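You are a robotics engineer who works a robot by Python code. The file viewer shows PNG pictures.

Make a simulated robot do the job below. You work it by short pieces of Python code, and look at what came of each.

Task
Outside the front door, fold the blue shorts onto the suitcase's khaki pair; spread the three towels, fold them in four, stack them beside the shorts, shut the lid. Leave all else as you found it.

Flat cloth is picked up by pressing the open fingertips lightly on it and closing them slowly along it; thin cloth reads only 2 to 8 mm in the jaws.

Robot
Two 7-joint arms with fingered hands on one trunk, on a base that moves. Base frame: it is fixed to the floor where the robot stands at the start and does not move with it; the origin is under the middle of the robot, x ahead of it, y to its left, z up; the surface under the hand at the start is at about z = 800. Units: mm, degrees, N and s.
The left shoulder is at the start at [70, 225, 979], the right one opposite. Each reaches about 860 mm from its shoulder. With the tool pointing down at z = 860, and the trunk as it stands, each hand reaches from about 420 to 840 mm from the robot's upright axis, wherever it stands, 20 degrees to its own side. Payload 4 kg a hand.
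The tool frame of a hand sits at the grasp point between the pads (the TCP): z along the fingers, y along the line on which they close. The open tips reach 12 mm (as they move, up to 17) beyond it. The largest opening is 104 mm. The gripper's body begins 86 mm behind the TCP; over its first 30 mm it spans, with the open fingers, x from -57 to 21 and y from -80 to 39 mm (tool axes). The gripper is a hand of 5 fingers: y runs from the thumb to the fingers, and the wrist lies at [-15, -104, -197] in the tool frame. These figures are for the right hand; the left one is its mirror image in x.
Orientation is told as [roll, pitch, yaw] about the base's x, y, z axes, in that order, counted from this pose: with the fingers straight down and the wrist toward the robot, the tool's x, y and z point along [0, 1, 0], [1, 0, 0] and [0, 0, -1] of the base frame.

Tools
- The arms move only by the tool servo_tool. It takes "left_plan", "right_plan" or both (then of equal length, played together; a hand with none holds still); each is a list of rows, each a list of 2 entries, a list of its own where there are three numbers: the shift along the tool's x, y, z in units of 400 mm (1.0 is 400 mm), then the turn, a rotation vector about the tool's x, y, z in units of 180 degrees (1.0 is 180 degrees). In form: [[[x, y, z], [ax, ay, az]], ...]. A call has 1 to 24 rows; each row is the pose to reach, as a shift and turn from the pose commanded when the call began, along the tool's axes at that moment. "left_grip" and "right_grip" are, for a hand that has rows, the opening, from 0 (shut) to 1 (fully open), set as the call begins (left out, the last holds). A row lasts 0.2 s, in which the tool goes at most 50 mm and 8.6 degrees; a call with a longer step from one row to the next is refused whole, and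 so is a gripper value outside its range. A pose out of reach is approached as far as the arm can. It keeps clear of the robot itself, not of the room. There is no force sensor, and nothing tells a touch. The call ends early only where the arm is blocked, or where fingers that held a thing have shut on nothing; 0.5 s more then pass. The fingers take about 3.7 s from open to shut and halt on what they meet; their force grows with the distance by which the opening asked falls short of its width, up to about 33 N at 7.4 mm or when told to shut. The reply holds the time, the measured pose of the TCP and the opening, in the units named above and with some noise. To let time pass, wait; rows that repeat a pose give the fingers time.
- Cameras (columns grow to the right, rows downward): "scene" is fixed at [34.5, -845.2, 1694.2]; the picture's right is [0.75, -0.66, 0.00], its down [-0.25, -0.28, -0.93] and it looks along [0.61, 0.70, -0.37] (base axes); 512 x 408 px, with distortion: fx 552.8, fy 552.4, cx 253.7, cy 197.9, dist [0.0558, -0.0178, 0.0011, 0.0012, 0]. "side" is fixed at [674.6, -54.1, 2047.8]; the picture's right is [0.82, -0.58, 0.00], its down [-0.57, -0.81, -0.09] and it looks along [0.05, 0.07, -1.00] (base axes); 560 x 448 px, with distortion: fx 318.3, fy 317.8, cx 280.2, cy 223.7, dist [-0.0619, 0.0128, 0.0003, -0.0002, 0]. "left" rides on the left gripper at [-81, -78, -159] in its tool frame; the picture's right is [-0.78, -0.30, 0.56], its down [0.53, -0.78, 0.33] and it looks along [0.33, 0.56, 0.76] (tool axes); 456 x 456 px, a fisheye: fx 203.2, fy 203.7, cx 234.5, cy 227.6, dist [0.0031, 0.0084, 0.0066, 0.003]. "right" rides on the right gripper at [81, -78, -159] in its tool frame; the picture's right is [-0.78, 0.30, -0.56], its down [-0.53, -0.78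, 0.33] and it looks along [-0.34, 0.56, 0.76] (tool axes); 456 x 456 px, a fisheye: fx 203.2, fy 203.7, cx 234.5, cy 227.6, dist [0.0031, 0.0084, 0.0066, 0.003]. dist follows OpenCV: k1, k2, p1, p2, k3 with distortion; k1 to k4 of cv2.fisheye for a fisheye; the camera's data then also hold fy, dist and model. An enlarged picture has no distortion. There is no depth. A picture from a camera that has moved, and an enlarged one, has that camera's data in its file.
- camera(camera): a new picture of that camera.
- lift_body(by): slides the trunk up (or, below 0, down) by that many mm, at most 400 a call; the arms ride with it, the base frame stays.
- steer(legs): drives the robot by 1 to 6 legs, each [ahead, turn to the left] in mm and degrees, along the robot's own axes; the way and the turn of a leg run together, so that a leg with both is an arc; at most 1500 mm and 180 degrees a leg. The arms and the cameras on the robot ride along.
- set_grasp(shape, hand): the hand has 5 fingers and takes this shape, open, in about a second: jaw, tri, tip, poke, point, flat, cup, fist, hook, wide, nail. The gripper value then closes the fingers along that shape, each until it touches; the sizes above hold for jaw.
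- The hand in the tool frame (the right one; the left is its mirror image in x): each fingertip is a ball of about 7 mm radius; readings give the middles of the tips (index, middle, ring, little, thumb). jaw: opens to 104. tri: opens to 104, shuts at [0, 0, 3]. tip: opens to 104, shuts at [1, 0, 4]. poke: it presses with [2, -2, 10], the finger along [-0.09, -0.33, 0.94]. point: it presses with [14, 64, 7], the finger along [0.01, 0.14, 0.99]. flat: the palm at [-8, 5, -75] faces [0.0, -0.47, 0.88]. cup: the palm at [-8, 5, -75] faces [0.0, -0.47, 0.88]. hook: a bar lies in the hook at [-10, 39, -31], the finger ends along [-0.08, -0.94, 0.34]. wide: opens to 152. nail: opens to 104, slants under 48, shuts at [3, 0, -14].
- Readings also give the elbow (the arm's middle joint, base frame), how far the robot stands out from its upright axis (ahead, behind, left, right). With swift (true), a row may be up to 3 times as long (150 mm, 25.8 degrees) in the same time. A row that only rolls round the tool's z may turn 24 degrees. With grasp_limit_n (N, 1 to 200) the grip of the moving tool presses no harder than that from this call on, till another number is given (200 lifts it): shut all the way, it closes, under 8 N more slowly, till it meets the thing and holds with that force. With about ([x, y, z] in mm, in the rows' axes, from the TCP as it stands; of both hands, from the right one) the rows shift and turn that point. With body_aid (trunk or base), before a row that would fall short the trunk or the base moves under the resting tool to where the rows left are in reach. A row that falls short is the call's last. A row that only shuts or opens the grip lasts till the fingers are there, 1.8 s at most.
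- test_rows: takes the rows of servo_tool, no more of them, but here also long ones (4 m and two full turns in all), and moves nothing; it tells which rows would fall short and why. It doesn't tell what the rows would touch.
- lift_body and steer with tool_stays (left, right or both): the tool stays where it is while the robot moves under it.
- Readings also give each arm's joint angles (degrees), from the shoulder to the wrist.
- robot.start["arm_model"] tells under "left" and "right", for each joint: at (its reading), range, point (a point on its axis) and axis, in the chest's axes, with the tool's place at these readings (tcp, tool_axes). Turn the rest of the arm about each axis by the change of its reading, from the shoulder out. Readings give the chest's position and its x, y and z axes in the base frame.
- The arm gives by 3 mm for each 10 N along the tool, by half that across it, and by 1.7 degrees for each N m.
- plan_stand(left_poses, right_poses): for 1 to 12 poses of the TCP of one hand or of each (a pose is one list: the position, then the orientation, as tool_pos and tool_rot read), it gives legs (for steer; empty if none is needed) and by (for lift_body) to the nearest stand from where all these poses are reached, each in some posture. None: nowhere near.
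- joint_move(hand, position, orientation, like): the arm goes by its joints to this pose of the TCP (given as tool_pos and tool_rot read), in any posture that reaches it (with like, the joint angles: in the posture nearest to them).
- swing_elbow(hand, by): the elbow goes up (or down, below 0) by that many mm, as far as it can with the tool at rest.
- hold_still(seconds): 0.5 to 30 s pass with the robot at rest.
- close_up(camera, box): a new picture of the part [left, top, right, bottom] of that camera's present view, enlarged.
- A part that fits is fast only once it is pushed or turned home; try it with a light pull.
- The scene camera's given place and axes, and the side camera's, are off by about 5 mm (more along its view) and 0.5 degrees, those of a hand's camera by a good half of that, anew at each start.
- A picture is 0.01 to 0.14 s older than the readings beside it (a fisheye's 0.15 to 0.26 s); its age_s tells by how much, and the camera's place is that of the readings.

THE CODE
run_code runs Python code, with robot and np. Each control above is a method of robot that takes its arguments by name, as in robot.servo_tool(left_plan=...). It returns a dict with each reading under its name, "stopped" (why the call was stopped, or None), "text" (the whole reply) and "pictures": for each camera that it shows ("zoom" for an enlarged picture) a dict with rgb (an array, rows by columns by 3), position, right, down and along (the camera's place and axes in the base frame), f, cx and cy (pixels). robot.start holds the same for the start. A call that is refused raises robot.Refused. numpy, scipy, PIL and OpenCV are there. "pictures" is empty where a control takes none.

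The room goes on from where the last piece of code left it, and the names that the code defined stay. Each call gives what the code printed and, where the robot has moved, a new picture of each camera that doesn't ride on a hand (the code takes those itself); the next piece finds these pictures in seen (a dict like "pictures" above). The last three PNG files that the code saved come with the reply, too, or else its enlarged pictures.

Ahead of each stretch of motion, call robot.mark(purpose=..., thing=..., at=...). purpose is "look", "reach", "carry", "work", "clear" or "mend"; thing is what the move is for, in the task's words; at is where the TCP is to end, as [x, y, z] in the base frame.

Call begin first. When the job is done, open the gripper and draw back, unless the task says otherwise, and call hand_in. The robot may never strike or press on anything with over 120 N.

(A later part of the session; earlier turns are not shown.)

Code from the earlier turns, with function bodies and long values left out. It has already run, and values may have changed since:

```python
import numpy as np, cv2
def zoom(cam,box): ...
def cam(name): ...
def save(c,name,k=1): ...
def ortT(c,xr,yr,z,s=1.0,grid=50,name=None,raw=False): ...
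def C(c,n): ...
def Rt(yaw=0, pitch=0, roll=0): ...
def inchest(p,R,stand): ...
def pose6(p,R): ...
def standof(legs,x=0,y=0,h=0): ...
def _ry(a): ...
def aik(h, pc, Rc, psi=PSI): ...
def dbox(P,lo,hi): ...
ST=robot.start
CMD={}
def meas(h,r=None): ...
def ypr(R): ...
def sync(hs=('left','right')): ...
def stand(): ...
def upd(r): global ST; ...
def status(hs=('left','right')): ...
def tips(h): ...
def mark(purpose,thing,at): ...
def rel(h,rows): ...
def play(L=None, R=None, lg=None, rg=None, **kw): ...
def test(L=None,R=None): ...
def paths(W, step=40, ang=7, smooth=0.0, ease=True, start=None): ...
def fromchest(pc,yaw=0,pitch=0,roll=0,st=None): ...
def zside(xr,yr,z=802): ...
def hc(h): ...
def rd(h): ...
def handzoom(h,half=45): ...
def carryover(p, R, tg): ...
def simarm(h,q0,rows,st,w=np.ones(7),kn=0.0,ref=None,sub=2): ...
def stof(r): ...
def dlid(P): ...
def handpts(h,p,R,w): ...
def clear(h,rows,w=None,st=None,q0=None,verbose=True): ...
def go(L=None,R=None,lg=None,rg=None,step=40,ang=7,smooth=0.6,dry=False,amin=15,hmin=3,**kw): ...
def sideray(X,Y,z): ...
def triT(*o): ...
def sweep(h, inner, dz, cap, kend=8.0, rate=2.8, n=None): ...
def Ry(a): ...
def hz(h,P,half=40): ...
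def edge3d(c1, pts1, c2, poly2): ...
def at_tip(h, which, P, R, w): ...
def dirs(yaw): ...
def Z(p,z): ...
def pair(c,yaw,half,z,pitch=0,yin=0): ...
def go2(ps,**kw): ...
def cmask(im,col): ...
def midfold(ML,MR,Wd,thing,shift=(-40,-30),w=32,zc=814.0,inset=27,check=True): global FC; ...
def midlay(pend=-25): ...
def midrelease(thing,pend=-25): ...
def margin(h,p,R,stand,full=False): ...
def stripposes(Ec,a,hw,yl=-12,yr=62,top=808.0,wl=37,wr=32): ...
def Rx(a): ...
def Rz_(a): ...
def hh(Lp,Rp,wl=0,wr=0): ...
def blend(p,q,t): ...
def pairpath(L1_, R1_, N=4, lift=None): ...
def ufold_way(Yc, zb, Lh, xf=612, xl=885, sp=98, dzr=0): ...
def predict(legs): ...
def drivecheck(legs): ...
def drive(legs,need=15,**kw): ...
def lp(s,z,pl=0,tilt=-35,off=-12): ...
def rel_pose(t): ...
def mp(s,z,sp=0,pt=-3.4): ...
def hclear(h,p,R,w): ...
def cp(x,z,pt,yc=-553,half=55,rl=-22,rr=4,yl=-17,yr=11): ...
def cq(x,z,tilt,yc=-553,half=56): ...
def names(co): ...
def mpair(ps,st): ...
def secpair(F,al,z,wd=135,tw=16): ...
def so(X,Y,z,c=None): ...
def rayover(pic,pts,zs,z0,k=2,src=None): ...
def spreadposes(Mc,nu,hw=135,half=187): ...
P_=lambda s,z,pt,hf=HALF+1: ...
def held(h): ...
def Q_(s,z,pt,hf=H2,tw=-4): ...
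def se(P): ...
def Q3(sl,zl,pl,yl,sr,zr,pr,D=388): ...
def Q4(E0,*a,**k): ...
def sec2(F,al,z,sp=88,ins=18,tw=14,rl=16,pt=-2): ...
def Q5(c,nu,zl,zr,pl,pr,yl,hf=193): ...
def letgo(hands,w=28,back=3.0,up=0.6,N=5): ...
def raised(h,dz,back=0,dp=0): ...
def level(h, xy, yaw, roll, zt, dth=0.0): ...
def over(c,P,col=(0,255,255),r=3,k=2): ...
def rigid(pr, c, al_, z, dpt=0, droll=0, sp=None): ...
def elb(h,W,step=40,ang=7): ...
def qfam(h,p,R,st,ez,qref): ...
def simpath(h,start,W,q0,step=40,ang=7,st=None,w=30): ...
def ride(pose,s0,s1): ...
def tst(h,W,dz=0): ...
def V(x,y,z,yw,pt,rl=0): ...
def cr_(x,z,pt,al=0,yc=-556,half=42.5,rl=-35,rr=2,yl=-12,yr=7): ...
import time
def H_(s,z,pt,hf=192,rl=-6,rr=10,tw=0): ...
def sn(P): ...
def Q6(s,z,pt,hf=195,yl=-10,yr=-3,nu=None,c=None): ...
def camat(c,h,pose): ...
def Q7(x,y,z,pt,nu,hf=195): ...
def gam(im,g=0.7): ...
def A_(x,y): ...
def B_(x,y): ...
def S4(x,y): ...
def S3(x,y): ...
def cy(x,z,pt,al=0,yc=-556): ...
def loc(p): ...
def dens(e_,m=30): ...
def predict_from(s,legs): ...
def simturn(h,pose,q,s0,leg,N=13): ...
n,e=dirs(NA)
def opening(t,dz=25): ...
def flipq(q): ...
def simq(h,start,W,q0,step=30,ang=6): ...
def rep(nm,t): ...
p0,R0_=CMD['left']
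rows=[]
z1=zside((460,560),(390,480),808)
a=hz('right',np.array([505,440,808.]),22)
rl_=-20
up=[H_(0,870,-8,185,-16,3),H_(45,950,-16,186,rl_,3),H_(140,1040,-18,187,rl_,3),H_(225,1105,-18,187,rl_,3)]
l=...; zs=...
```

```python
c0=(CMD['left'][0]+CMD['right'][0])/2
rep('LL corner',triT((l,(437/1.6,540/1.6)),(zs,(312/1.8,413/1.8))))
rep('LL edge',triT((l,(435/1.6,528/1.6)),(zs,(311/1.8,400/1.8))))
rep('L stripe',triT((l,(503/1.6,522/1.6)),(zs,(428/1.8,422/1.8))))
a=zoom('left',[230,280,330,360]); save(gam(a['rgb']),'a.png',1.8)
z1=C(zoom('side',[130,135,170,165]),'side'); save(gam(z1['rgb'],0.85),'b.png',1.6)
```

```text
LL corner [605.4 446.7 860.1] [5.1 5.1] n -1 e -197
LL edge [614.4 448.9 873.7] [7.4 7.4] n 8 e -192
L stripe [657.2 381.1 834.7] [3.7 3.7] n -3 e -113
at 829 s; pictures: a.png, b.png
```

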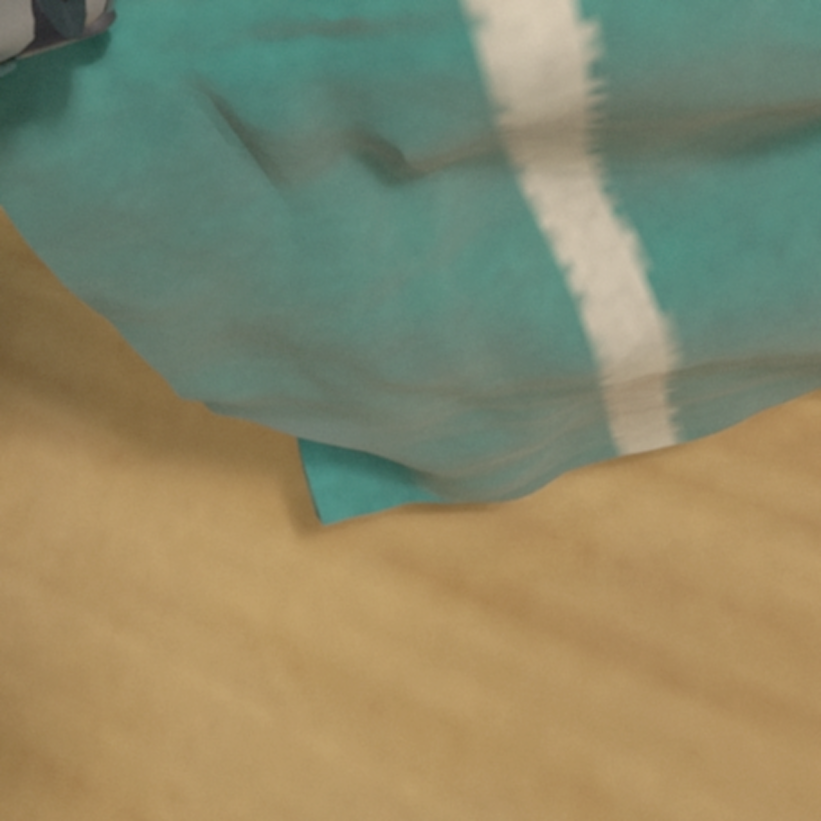

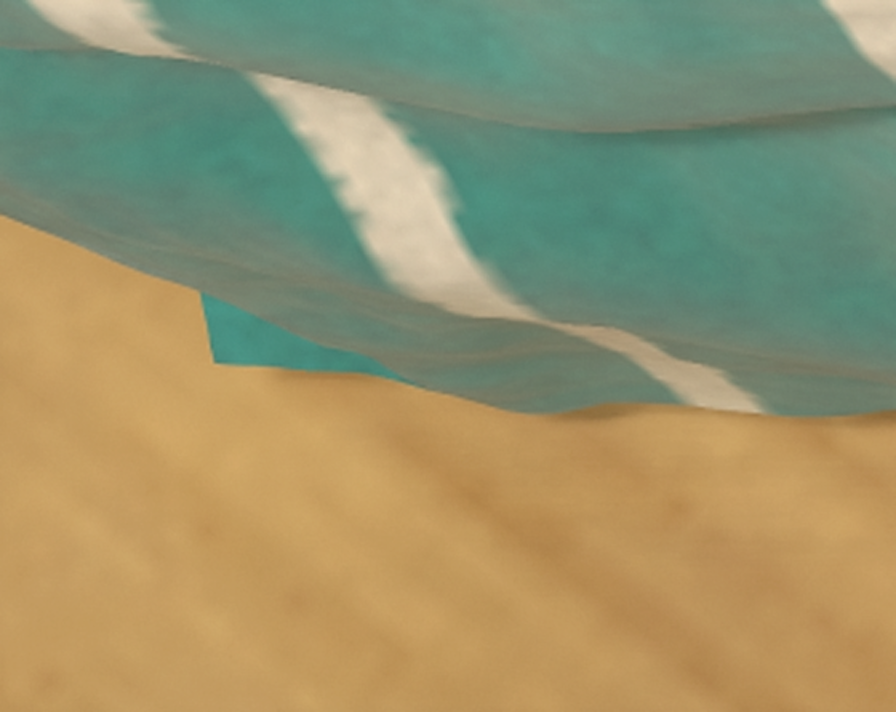

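```python
up=[H_(235,1160,-20,188,-18,3)]
mark('mend','green towel: free the tucked corner',up[-1][1][0])
go2(up,step=20,ang=5); time.sleep(1.5); status(); print(held('left'),held('right'))
l=cam('left'); r=cam('right'); save(np.hstack([l['rgb'],r['rgb']]),'c.png',1.6)
a=zoom('left',[220,270,330,360]); save(gam(a['rgb']),'a.png',1.6)
z1=C(zoom('side',[110,115,170,165]),'side'); save(gam(z1['rgb'],0.85),'b.png',1.6)
```

```text
left arm clearance (76, 'box', 0) hand (51, 'box', 0) joint margin 49 j 4 end elbow [141.0, 367.0, 1262.0]
right arm clearance (165, 'lid', 3) hand (112, 'wallB', 3) joint margin 38 j 6 end elbow [745.0, -245.0, 1171.0]
t 830.2 stand [250.2, -179.6, 39.2, 1297.5]
  left [619.5, 447.2, 1160.4] [39.7, -20.0, -17.9] err [0.3, 0.1, 0.4] w 0.0 elbow [141.0, 366.0, 1261.0] q [78, 57, -73, 95, 58, -42, 50]
  right [860.2, 160.1, 1160.2] [40.3, -20.1, 3.0] err [-0.6, 1.0, 0.2] w 0.0 elbow [746.0, -246.0, 1173.0] q [63, 28, -49, 96, 25, -77, 48]
(10.1, -4.7) (9.5, -3.6)
at 831 s; pictures: scene, side, c.png, a.png, b.png
```

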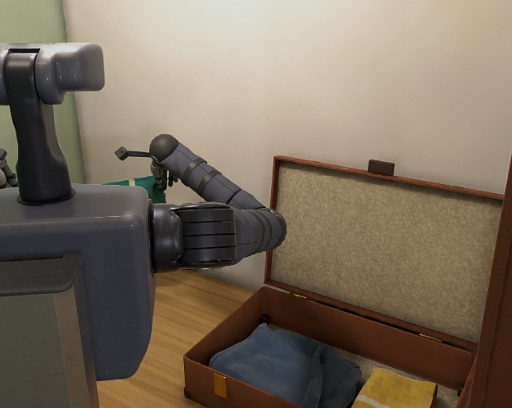

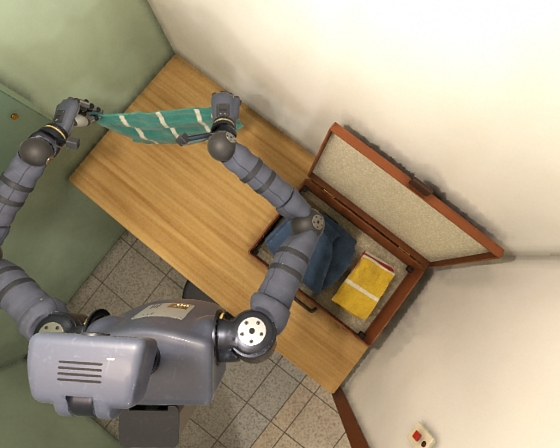

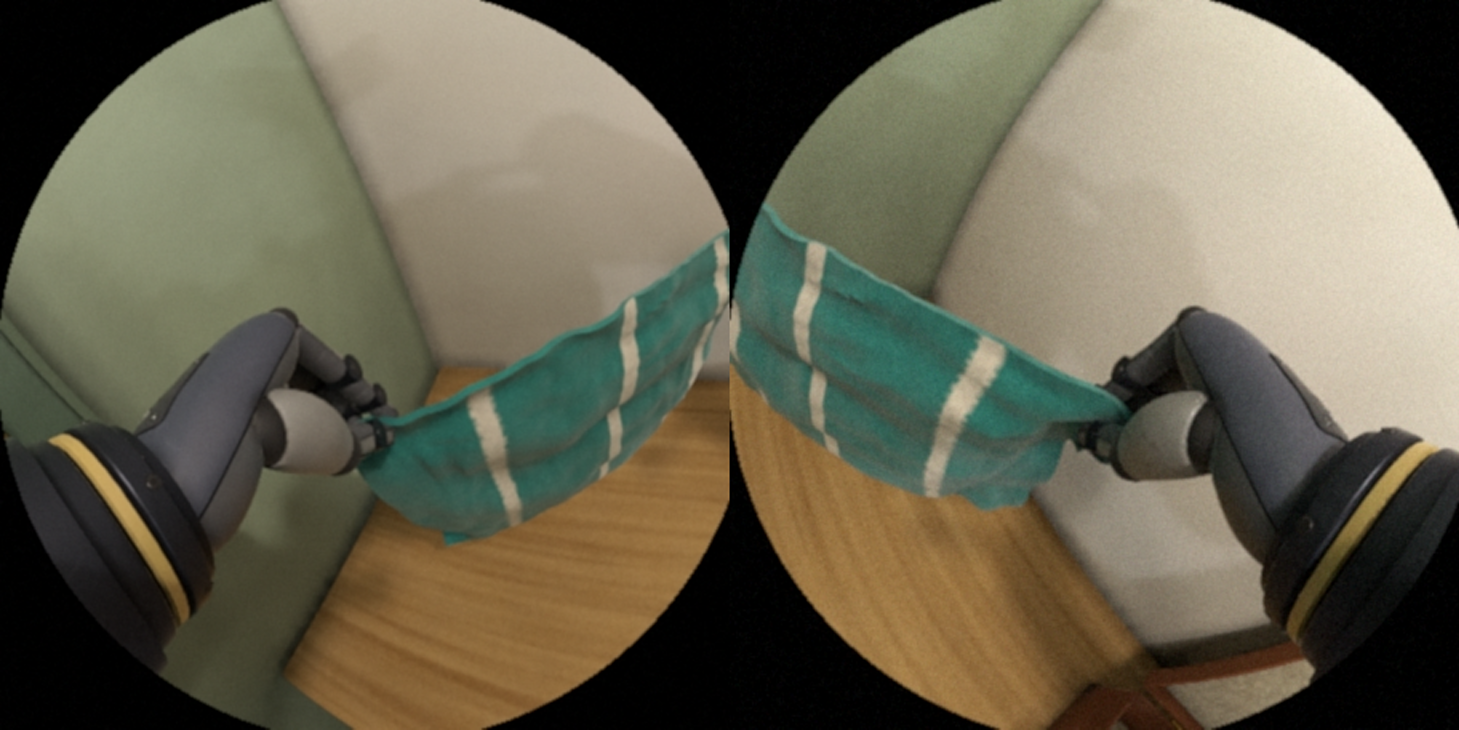

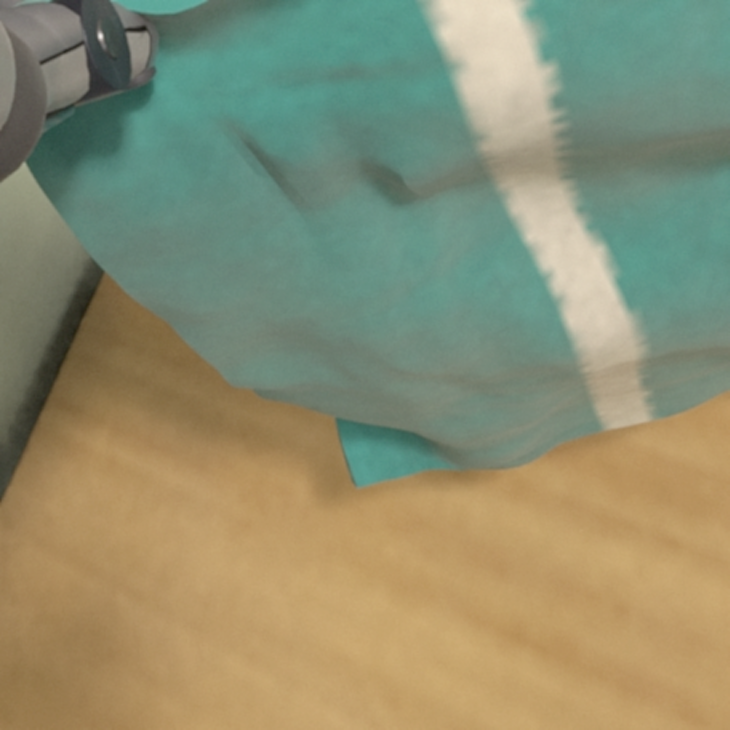

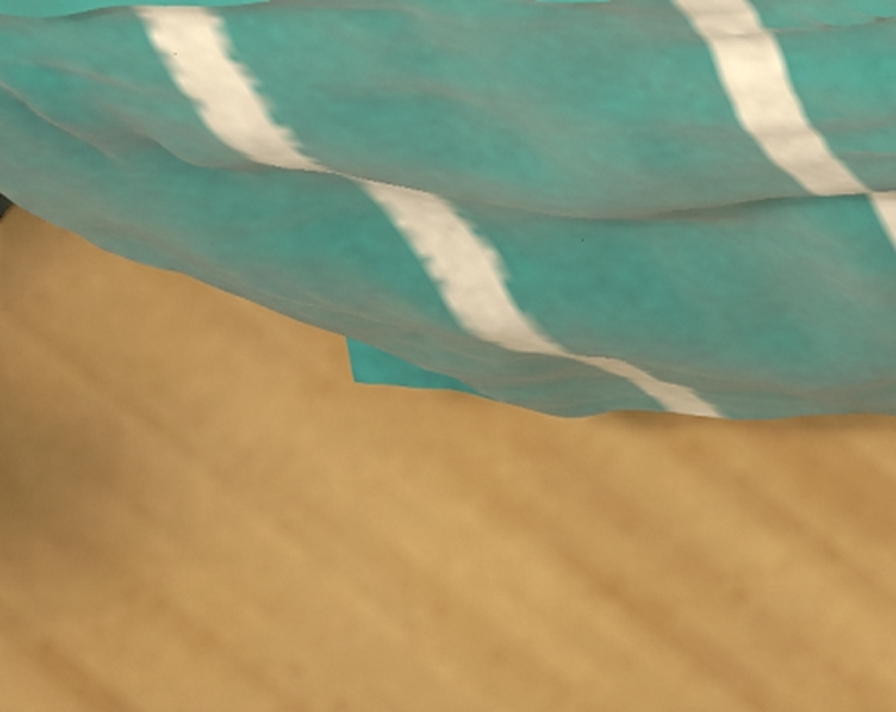

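```python
def H7(x,y,z,pt,nu,hf=187,rl=-18,rr=3,yl=-14,yr=-3):
    c_=np.array([x,y,z],float); e_=dirs(nu)[1]; return (c_-hf*e_,Rt(nu+yl,pt,rl)),(c_+hf*e_,Rt(nu+yr,pt,rr))
for yl in (-14,-28):
  for xs in (0,25):
    W=[H7(640,375,1135,-22,60,yl=yl/2),H7(525+xs,395,1090,-24,80,yl=yl),H7(505+xs,365,1045,-24,82,yl=yl),H7(485+xs,290,975,-22,84,yl=yl),H7(465+xs,205,895,-18,85,yl=yl),H7(452+xs,152,848,-14,86,yl=yl),H7(448+xs,130,828,-13,86,yl=yl)]
    print(yl,xs); go2(W,step=24,ang=5,dry=True)
```

```text
-14 0
left arm clearance (78, 'box', 0) hand (7, 'box', 5) joint margin 0 j 4 end elbow [47.0, 292.0, 1118.0]
right arm clearance (50, 'cleft', 29) hand (44, 'table', 29) joint margin 27 j 2 end elbow [666.0, -336.0, 1052.0]
ok 30 rows
-14 25
left arm clearance (78, 'box', 0) hand (7, 'box', 5) joint margin 1 j 4 end elbow [44.0, 284.0, 1110.0]
right arm clearance (51, 'cleft', 28) hand (44, 'table', 28) joint margin 28 j 2 end elbow [672.0, -335.0, 1058.0]
ok 29 rows
-28 0
left arm clearance (76, 'box', 3) hand (4, 'box', 5) joint margin 0 j 3 end elbow [78.0, 321.0, 1148.0]
right arm clearance (50, 'cleft', 29) hand (44, 'table', 29) joint margin 27 j 2 end elbow [666.0, -336.0, 1052.0]
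ok 30 rows
-28 25
left arm clearance (76, 'box', 3) hand (4, 'box', 5) joint margin 5 j 4 end elbow [71.0, 317.0, 1143.0]
right arm clearance (51, 'cleft', 28) hand (44, 'table', 28) joint margin 28 j 2 end elbow [672.0, -335.0, 1058.0]
ok 29 rows
at 831 s; pictures: scene, side
```

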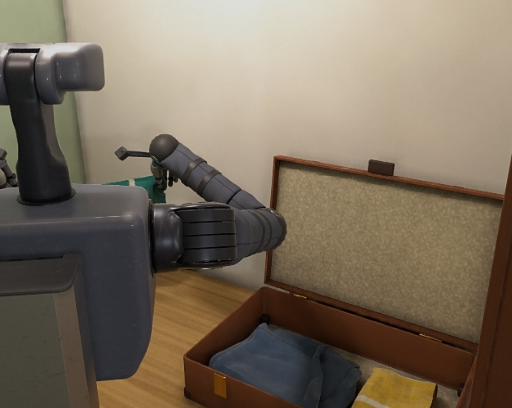

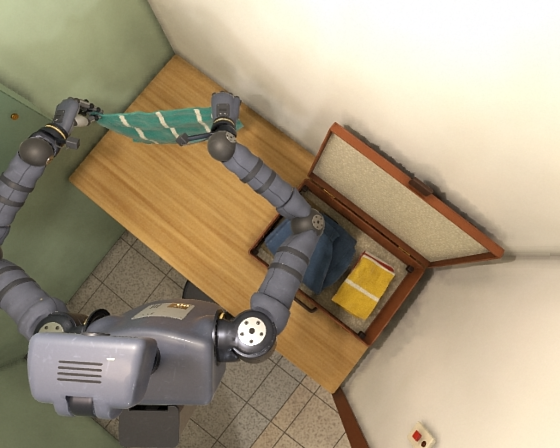

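```python
for yl in (-16,-26):
    W=[H7(660,335,1135,-22,56,yl=yl/2),H7(575,380,1090,-24,78,yl=yl),H7(550,355,1045,-24,81,yl=yl),H7(520,288,975,-20,84,yl=yl),H7(485,210,895,-16,86,yl=yl),H7(460,162,848,-13,87,yl=yl),H7(450,142,829,-12,88,yl=yl)]
    print(yl); go2(W,step=24,ang=5,dry=True)
    q=simpath('left',CMD['left'],[w[0] for w in W],ST['left_joint angles'],w=0)
    back=[H7(520,118,828,-12,84,yl=yl),H7(572,96,826,-12,80,yl=yl)]
    simpath('left',W[-1][0],[w[0] for w in back],q,w=0)
    q=simpath('right',CMD['right'],[w[1] for w in W],ST['right_joint angles'],w=0); simpath('right',W[-1][1],[w[1] for w in back],q,w=0)
```

```text
-16
left arm clearance (80, 'box', 0) hand (27, 'box', 2) joint margin 1 j 4 end elbow [20.0, 284.0, 1127.0]
right arm clearance (56, 'cleft', 28) hand (46, 'table', 28) joint margin 32 j 2 end elbow [669.0, -315.0, 1053.0]
ok 29 rows
left arm clearance (83, 'box', 0) hand (27, 'box', 1) joint margin 1 j 4 end elbow [20.0, 284.0, 1127.0]
   elbows [[121, 365, 1260], [-17, 317, 1284], [-48, 294, 1299], [-9, 311, 1223], [20, 284, 1127]] q [17, 61, -112, 129, -48, -94, 147]
left arm clearance (141, 'table', 4) hand (41, 'table', 4) joint margin 15 j 4 end elbow [95.0, 280.0, 1082.0]
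   elbows [[28, 283, 1120], [95, 280, 1082]] q [26, 47, -105, 126, -35, -91, 132]
right arm clearance (56, 'cleft', 15) hand (46, 'table', 15) joint margin 33 j 2 end elbow [669.0, -314.0, 1053.0]
   elbows [[743, -238, 1170], [714, -168, 1164], [698, -187, 1122], [686, -270, 1073]] q [33, 29, -68, 93, 31, -34, 18]
right arm clearance (47, 'cleft', 4) hand (43, 'table', 4) joint margin 51 j 4 end elbow [702.0, -372.0, 1097.0]
   elbows [[675, -322, 1059], [702, -372, 1097]] q [37, 43, -68, 89, 45, -24, 13]
-26
left arm clearance (79, 'box', 0) hand (25, 'box', 2) joint margin 4 j 4 end elbow [26.0, 302.0, 1151.0]
right arm clearance (56, 'cleft', 28) hand (46, 'table', 28) joint margin 32 j 2 end elbow [669.0, -315.0, 1053.0]
ok 29 rows
left arm clearance (80, 'box', 0) hand (25, 'box', 1) joint margin 4 j 4 end elbow [24.0, 301.0, 1151.0]
   elbows [[121, 365, 1260], [-24, 312, 1289], [-66, 278, 1312], [-22, 309, 1253], [24, 301, 1151]] q [26, 64, -122, 129, -52, -86, 146]
left arm clearance (146, 'table', 4) hand (41, 'table', 4) joint margin 15 j 4 end elbow [101.0, 304.0, 1110.0]
   elbows [[32, 302, 1145], [101, 304, 1110]] q [35, 51, -114, 126, -36, -82, 133]
right arm clearance (56, 'cleft', 15) hand (46, 'table', 15) joint margin 33 j 2 end elbow [669.0, -314.0, 1053.0]
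   elbows [[743, -238, 1170], [714, -168, 1164], [698, -187, 1122], [686, -270, 1073]] q [33, 29, -68, 93, 31, -34, 18]
right arm clearance (47, 'cleft', 4) hand (43, 'table', 4) joint margin 51 j 4 end elbow [702.0, -372.0, 1097.0]
   elbows [[675, -322, 1059], [702, -372, 1097]] q [37, 43, -68, 89, 45, -24, 13]
at 831 s; pictures: scene, side
```

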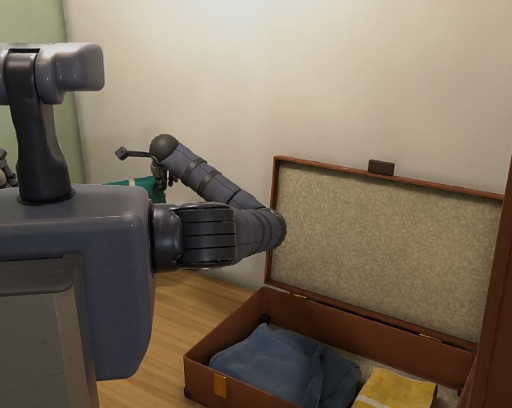

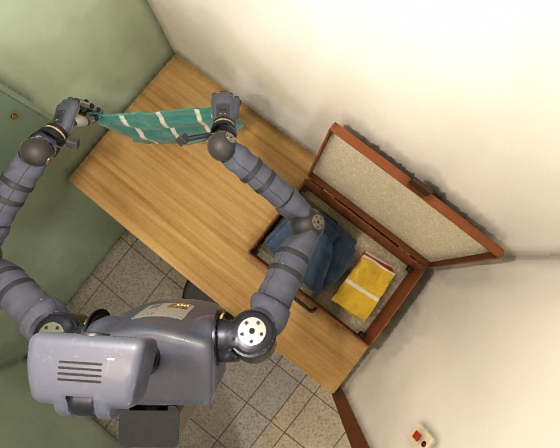

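```python
yl=-24
W=[H7(668,305,1135,-22,56,yl=yl/2,rl=-14),H7(590,370,1090,-24,78,yl=yl,rl=-14),H7(562,352,1045,-23,81,yl=yl),H7(530,288,975,-18,84,yl=yl),H7(492,210,895,-14,86,yl=yl),H7(463,162,848,-12,87,yl=yl),H7(450,142,829,-12,88,yl=yl)]
if go2(W,step=24,ang=5,dry=True,hmin=30):
    mark('work','green towel: lay it out flat',W[-1][1][0])
    go2(W,step=24,ang=5); time.sleep(0.5); status(); print(held('left'),held('right'))
    l=cam('left'); r=cam('right'); save(np.hstack([l['rgb'],r['rgb']]),'c.png',1.6)
    zs=zside((200,760),(60,500),808); ortT(zs,(180,760),(40,500),806,s=1.8,name='b.png')
```

```text
left arm clearance (83, 'box', 0) hand (40, 'box', 1) joint margin 3 j 4 end elbow [13.0, 293.0, 1147.0]
right arm clearance (56, 'cleft', 28) hand (46, 'table', 28) joint margin 33 j 2 end elbow [667.0, -315.0, 1051.0]
ok 29 rows
left arm clearance (83, 'box', 0) hand (40, 'box', 1) joint margin 3 j 4 end elbow [13.0, 293.0, 1147.0]
right arm clearance (56, 'cleft', 28) hand (46, 'table', 28) joint margin 33 j 2 end elbow [667.0, -315.0, 1051.0]
t 837.7 stand [250.1, -179.8, 39.2, 1298.4]
  left [262.2, 148.7, 829.7] [64.0, -12.1, -18.1] err [-0.9, 0.2, 0.7] w 0.0 elbow [12.0, 292.0, 1148.0] q [20, 65, -115, 129, -52, -86, 145]
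  right [636.4, 136.1, 828.8] [84.8, -12.1, 3.0] err [-0.5, 0.6, -0.2] w 0.0 elbow [665.0, -315.0, 1050.0] q [32, 29, -66, 93, 31, -35, 17]
(9.4, -4.7) (11.2, -5.3)
at 838 s; pictures: scene, side, c.png, b.png
```

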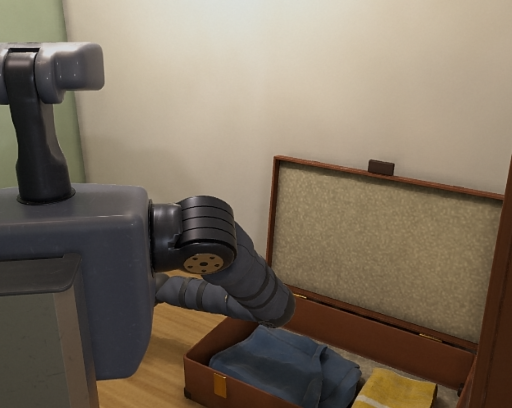

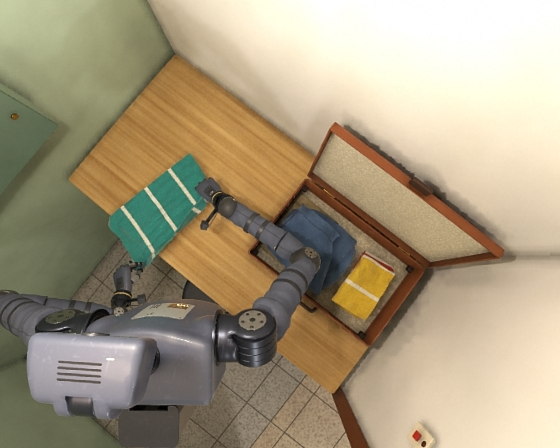

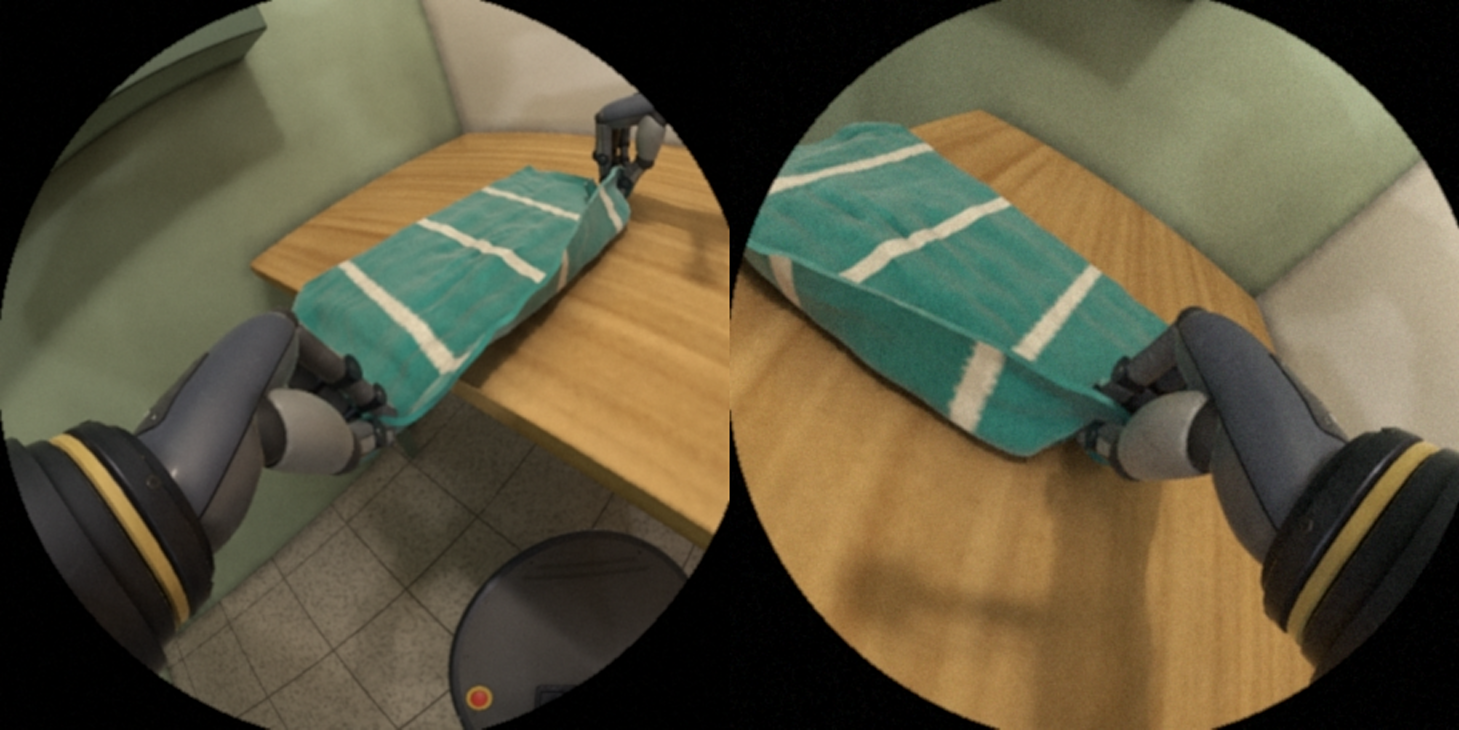

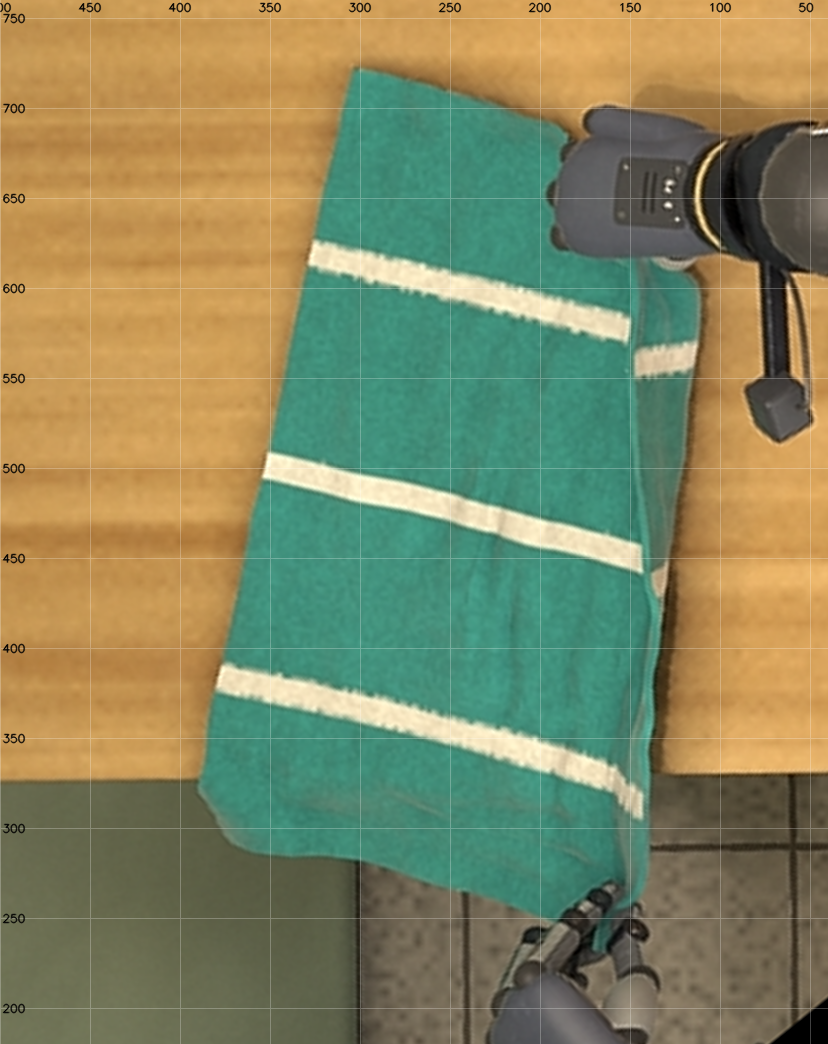

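```python
W=[H7(434,112,829,-14,79,yl=-15,hf=187),H7(500,100,828,-18,79,yl=-15,hf=187),H7(560,88,826,-22,79,yl=-14,hf=187)]
if go2(W,step=14,ang=5,dry=True):
    mark('work','green towel: wipe the creased corner flat on the table edge',W[-1][1][0])
    go2(W,step=14,ang=5); time.sleep(0.5); status(); print(held('left'),held('right'))
    l=cam('left'); r=cam('right'); save(np.hstack([l['rgb'],r['rgb']]),'c.png',1.6)
    zs=zside((300,860),(0,450),808); ortT(zs,(300,880),(-20,440),806,s=1.8,name='b.png')
```

```text
left arm clearance (125, 'table', 14) hand (35, 'table', 14) joint margin 16 j 4 end elbow [93.0, 259.0, 1062.0]
right arm clearance (7, 'cleft', 14) hand (37, 'table', 14) joint margin 39 j 4 end elbow [679.0, -404.0, 1083.0]
NOT OK 15 rows
at 838 s; pictures: scene, side
```

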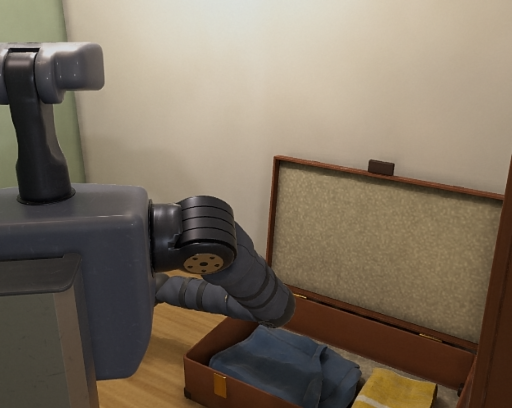

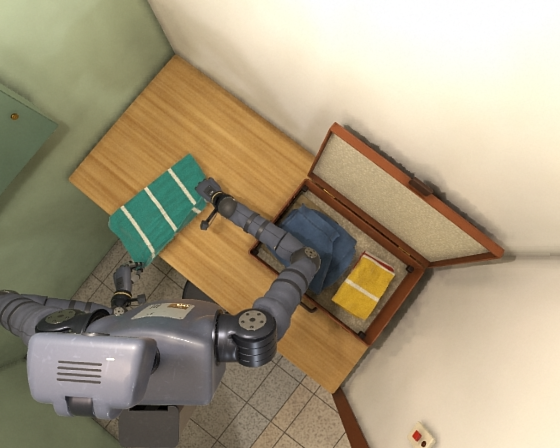

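```python
W=[H7(434,114,829,-12,79,yl=-15,hf=187),H7(500,104,828,-13,79,yl=-15,hf=187),H7(560,96,825,-14,78,yl=-14,hf=187)]
if go2(W,step=14,ang=5,dry=True,amin=25):
    mark('work','green towel: wipe the creased corner flat on the table edge',W[-1][1][0])
    go2(W,step=14,ang=5); time.sleep(0.5); status(); print(held('left'),held('right'))
    l=cam('left'); r=cam('right'); save(np.hstack([l['rgb'],r['rgb']]),'c.png',1.6)
    zs=zside((300,860),(0,450),808); ortT(zs,(300,880),(-20,440),806,s=1.8,name='b.png')
```

```text
left arm clearance (140, 'table', 14) hand (39, 'table', 14) joint margin 15 j 4 end elbow [87.0, 281.0, 1086.0]
right arm clearance (37, 'cleft', 14) hand (41, 'table', 14) joint margin 39 j 4 end elbow [686.0, -386.0, 1083.0]
ok 15 rows
left arm clearance (140, 'table', 14) hand (39, 'table', 14) joint margin 15 j 4 end elbow [87.0, 281.0, 1086.0]
right arm clearance (37, 'cleft', 14) hand (41, 'table', 14) joint margin 39 j 4 end elbow [686.0, -386.0, 1083.0]
t 841.3 stand [250.1, -179.8, 39.2, 1297.3]
  left [376.8, 134.7, 825.6] [63.9, -13.9, -18.1] err [-0.2, -0.1, 0.6] w 0.0 elbow [89.0, 284.0, 1087.0] q [26, 49, -108, 125, -38, -91, 134]
  right [742.9, 58.0, 825.4] [74.9, -14.1, 3.2] err [-0.1, 0.9, 0.4] w 0.0 elbow [687.0, -386.0, 1084.0] q [31, 43, -63, 93, 36, -24, 20]
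(9.4, -4.7) (11.2, -5.3)
at 842 s; pictures: scene, side, c.png, b.png
```

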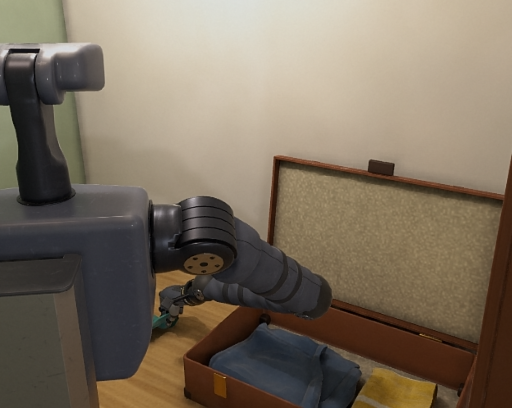

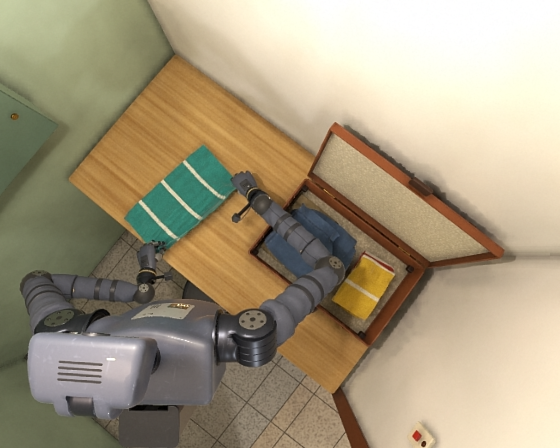

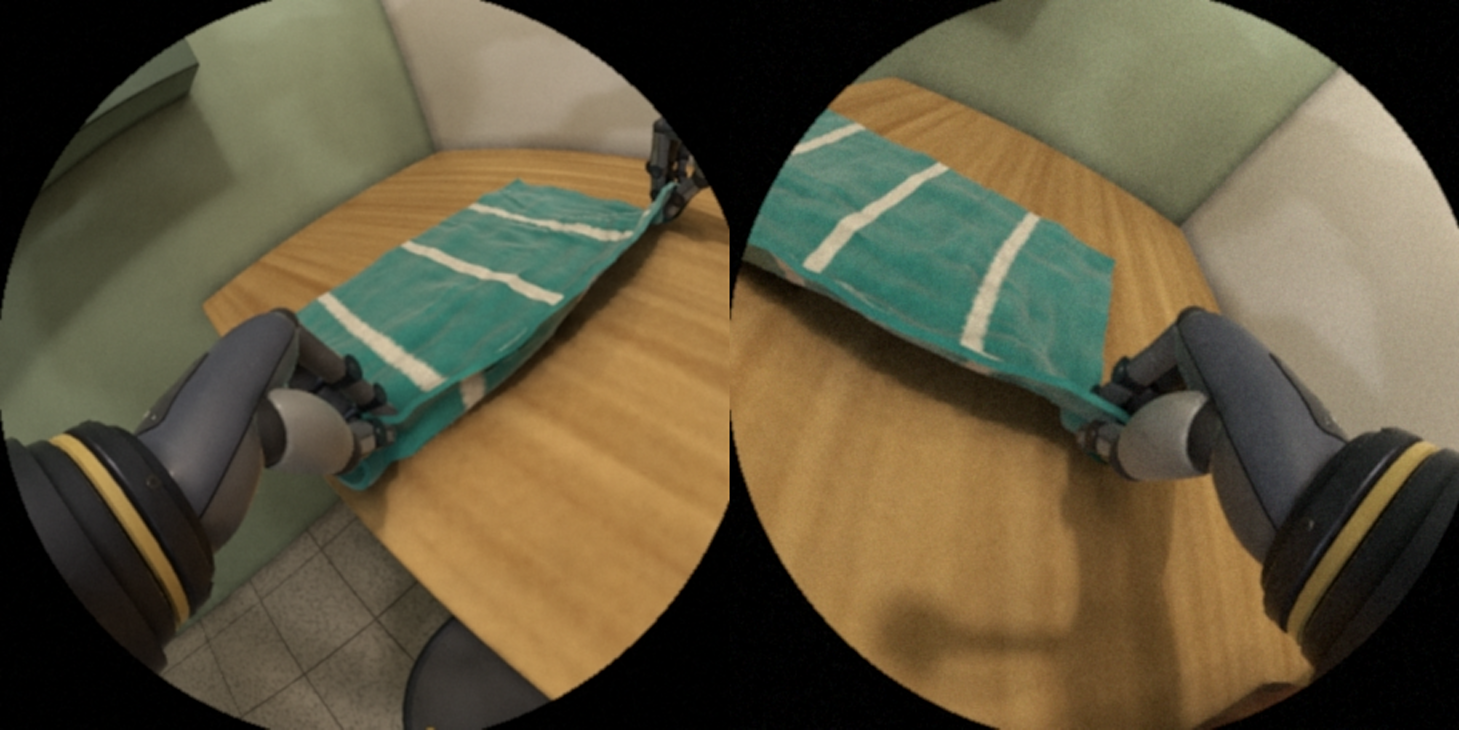

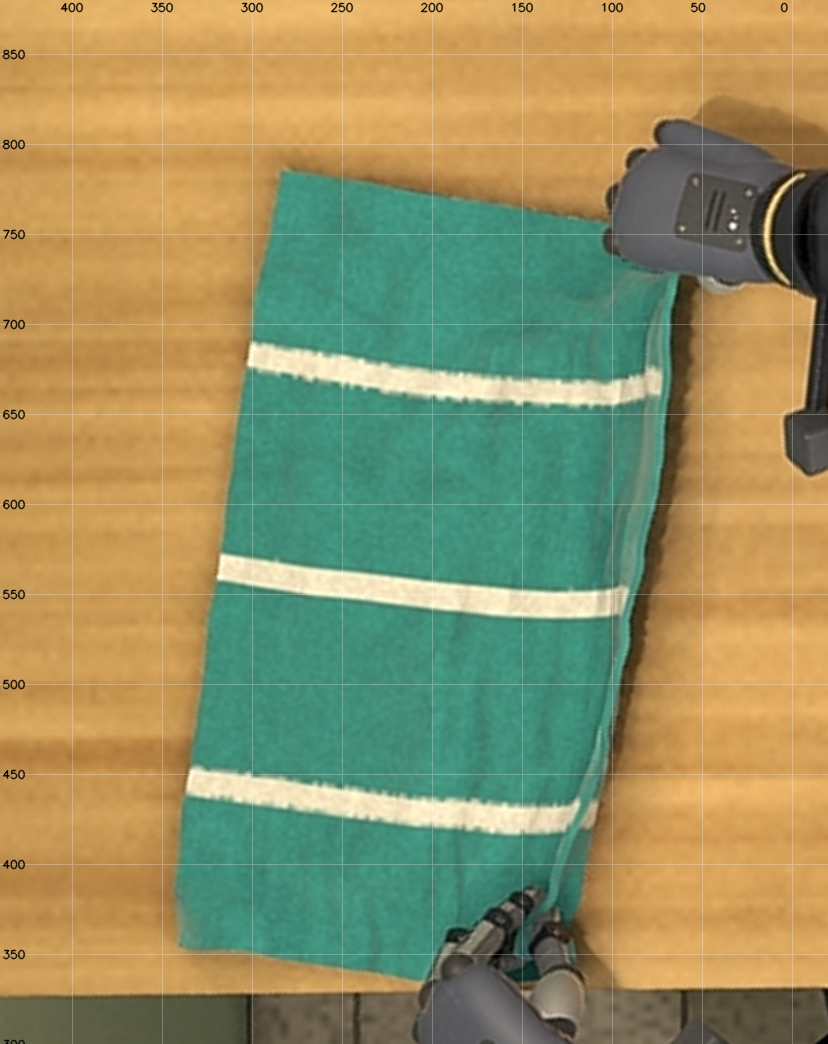

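```python
z1=zside((320,420),(290,380),808); save(gam(z1['rgb'],0.8),'b.png',1.5)
z2=zside((480,720),(30,160),820); save(gam(z2['rgb'],0.8),'a.png',1.8)
a=zoom('right',[10,130,230,290]); save(gam(a['rgb']),'c.png',1.8)
```

```text
at 842 s; pictures: b.png, a.png, c.png
```

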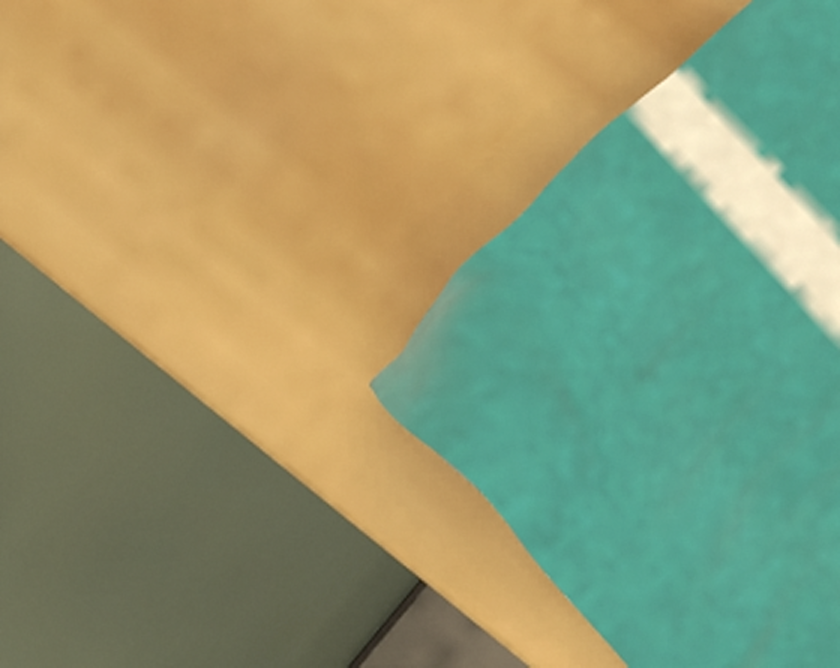

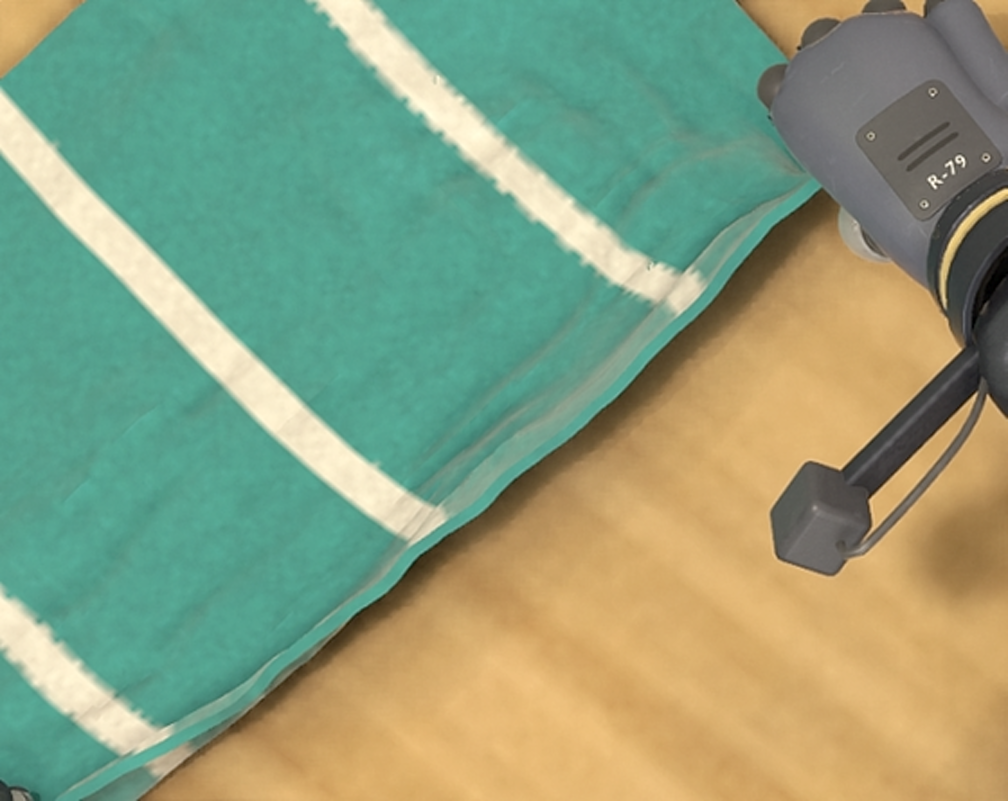

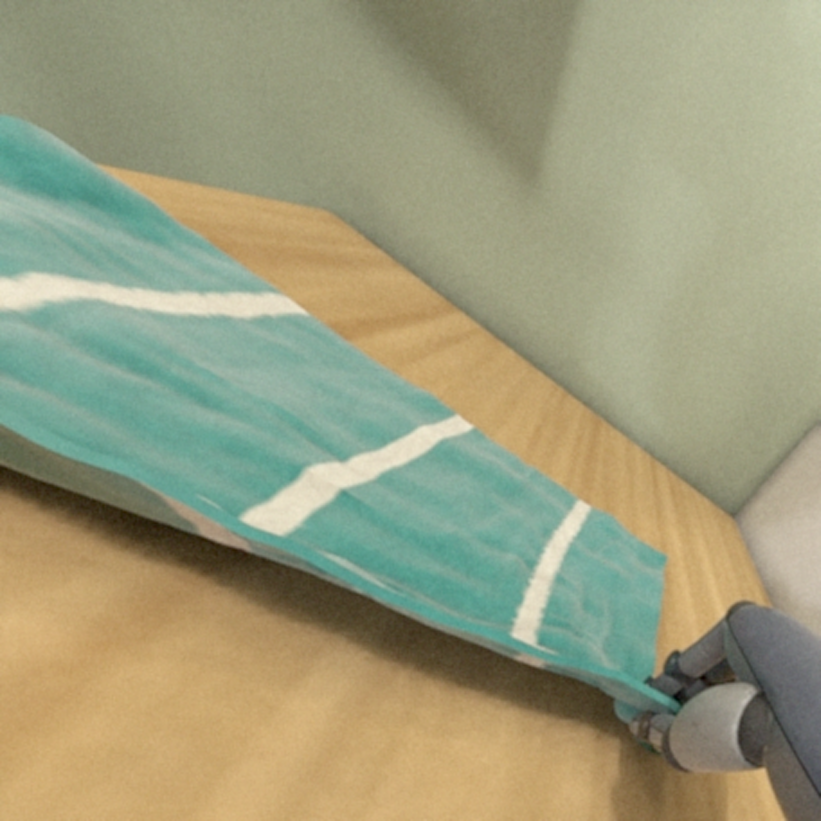

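```python
W=[H7(572,80,824,-15,82,yl=-14,hf=188),H7(580,72,820,-15,83,yl=-14,hf=188)]
W[1]=((W[1][0][0]+[0,0,3],Rt(69,-26,-16)),W[1][1]); W[0]=((W[0][0][0],Rt(67,-20,-17)),W[0][1])
if go2(W,step=12,ang=5,dry=True,amin=22):
    mark('work','green towel: lay the near edge down',W[-1][1][0])
    go2(W,step=12,ang=5); status(); print(held('left'),held('right'))
    l=cam('left'); r=cam('right'); save(np.hstack([l['rgb'],r['rgb']]),'c.png',1.6)
    zs=zside((300,860),(0,450),808); ortT(zs,(300,880),(-20,440),806,s=1.8,name='b.png')
```

```text
left arm clearance (101, 'table', 4) hand (30, 'table', 4) joint margin 5 j 6 end elbow [131.0, 223.0, 1025.0]
right arm clearance (25, 'cleft', 4) hand (35, 'table', 4) joint margin 52 j 4 end elbow [718.0, -379.0, 1121.0]
ok 5 rows
left arm clearance (101, 'table', 4) hand (30, 'table', 4) joint margin 5 j 6 end elbow [131.0, 223.0, 1025.0]
right arm clearance (25, 'cleft', 4) hand (35, 'table', 4) joint margin 52 j 4 end elbow [718.0, -379.0, 1121.0]
t 843.6 stand [250.1, -179.8, 39.2, 1297.7]
  left [392.6, 94.9, 823.8] [69.0, -25.8, -15.9] err [-0.8, -0.0, 0.8] w 0.0 elbow [113.0, 215.0, 1023.0] q [16, 34, -103, 115, -50, -107, 127]
  right [766.9, 49.4, 820.4] [80.0, -15.0, 3.1] err [0.3, 0.3, 0.4] w 0.0 elbow [717.0, -378.0, 1122.0] q [42, 46, -78, 87, 56, -13, 6]
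(9.4, -4.7) (11.2, -5.3)
at 844 s; pictures: scene, side, c.png, b.png
```

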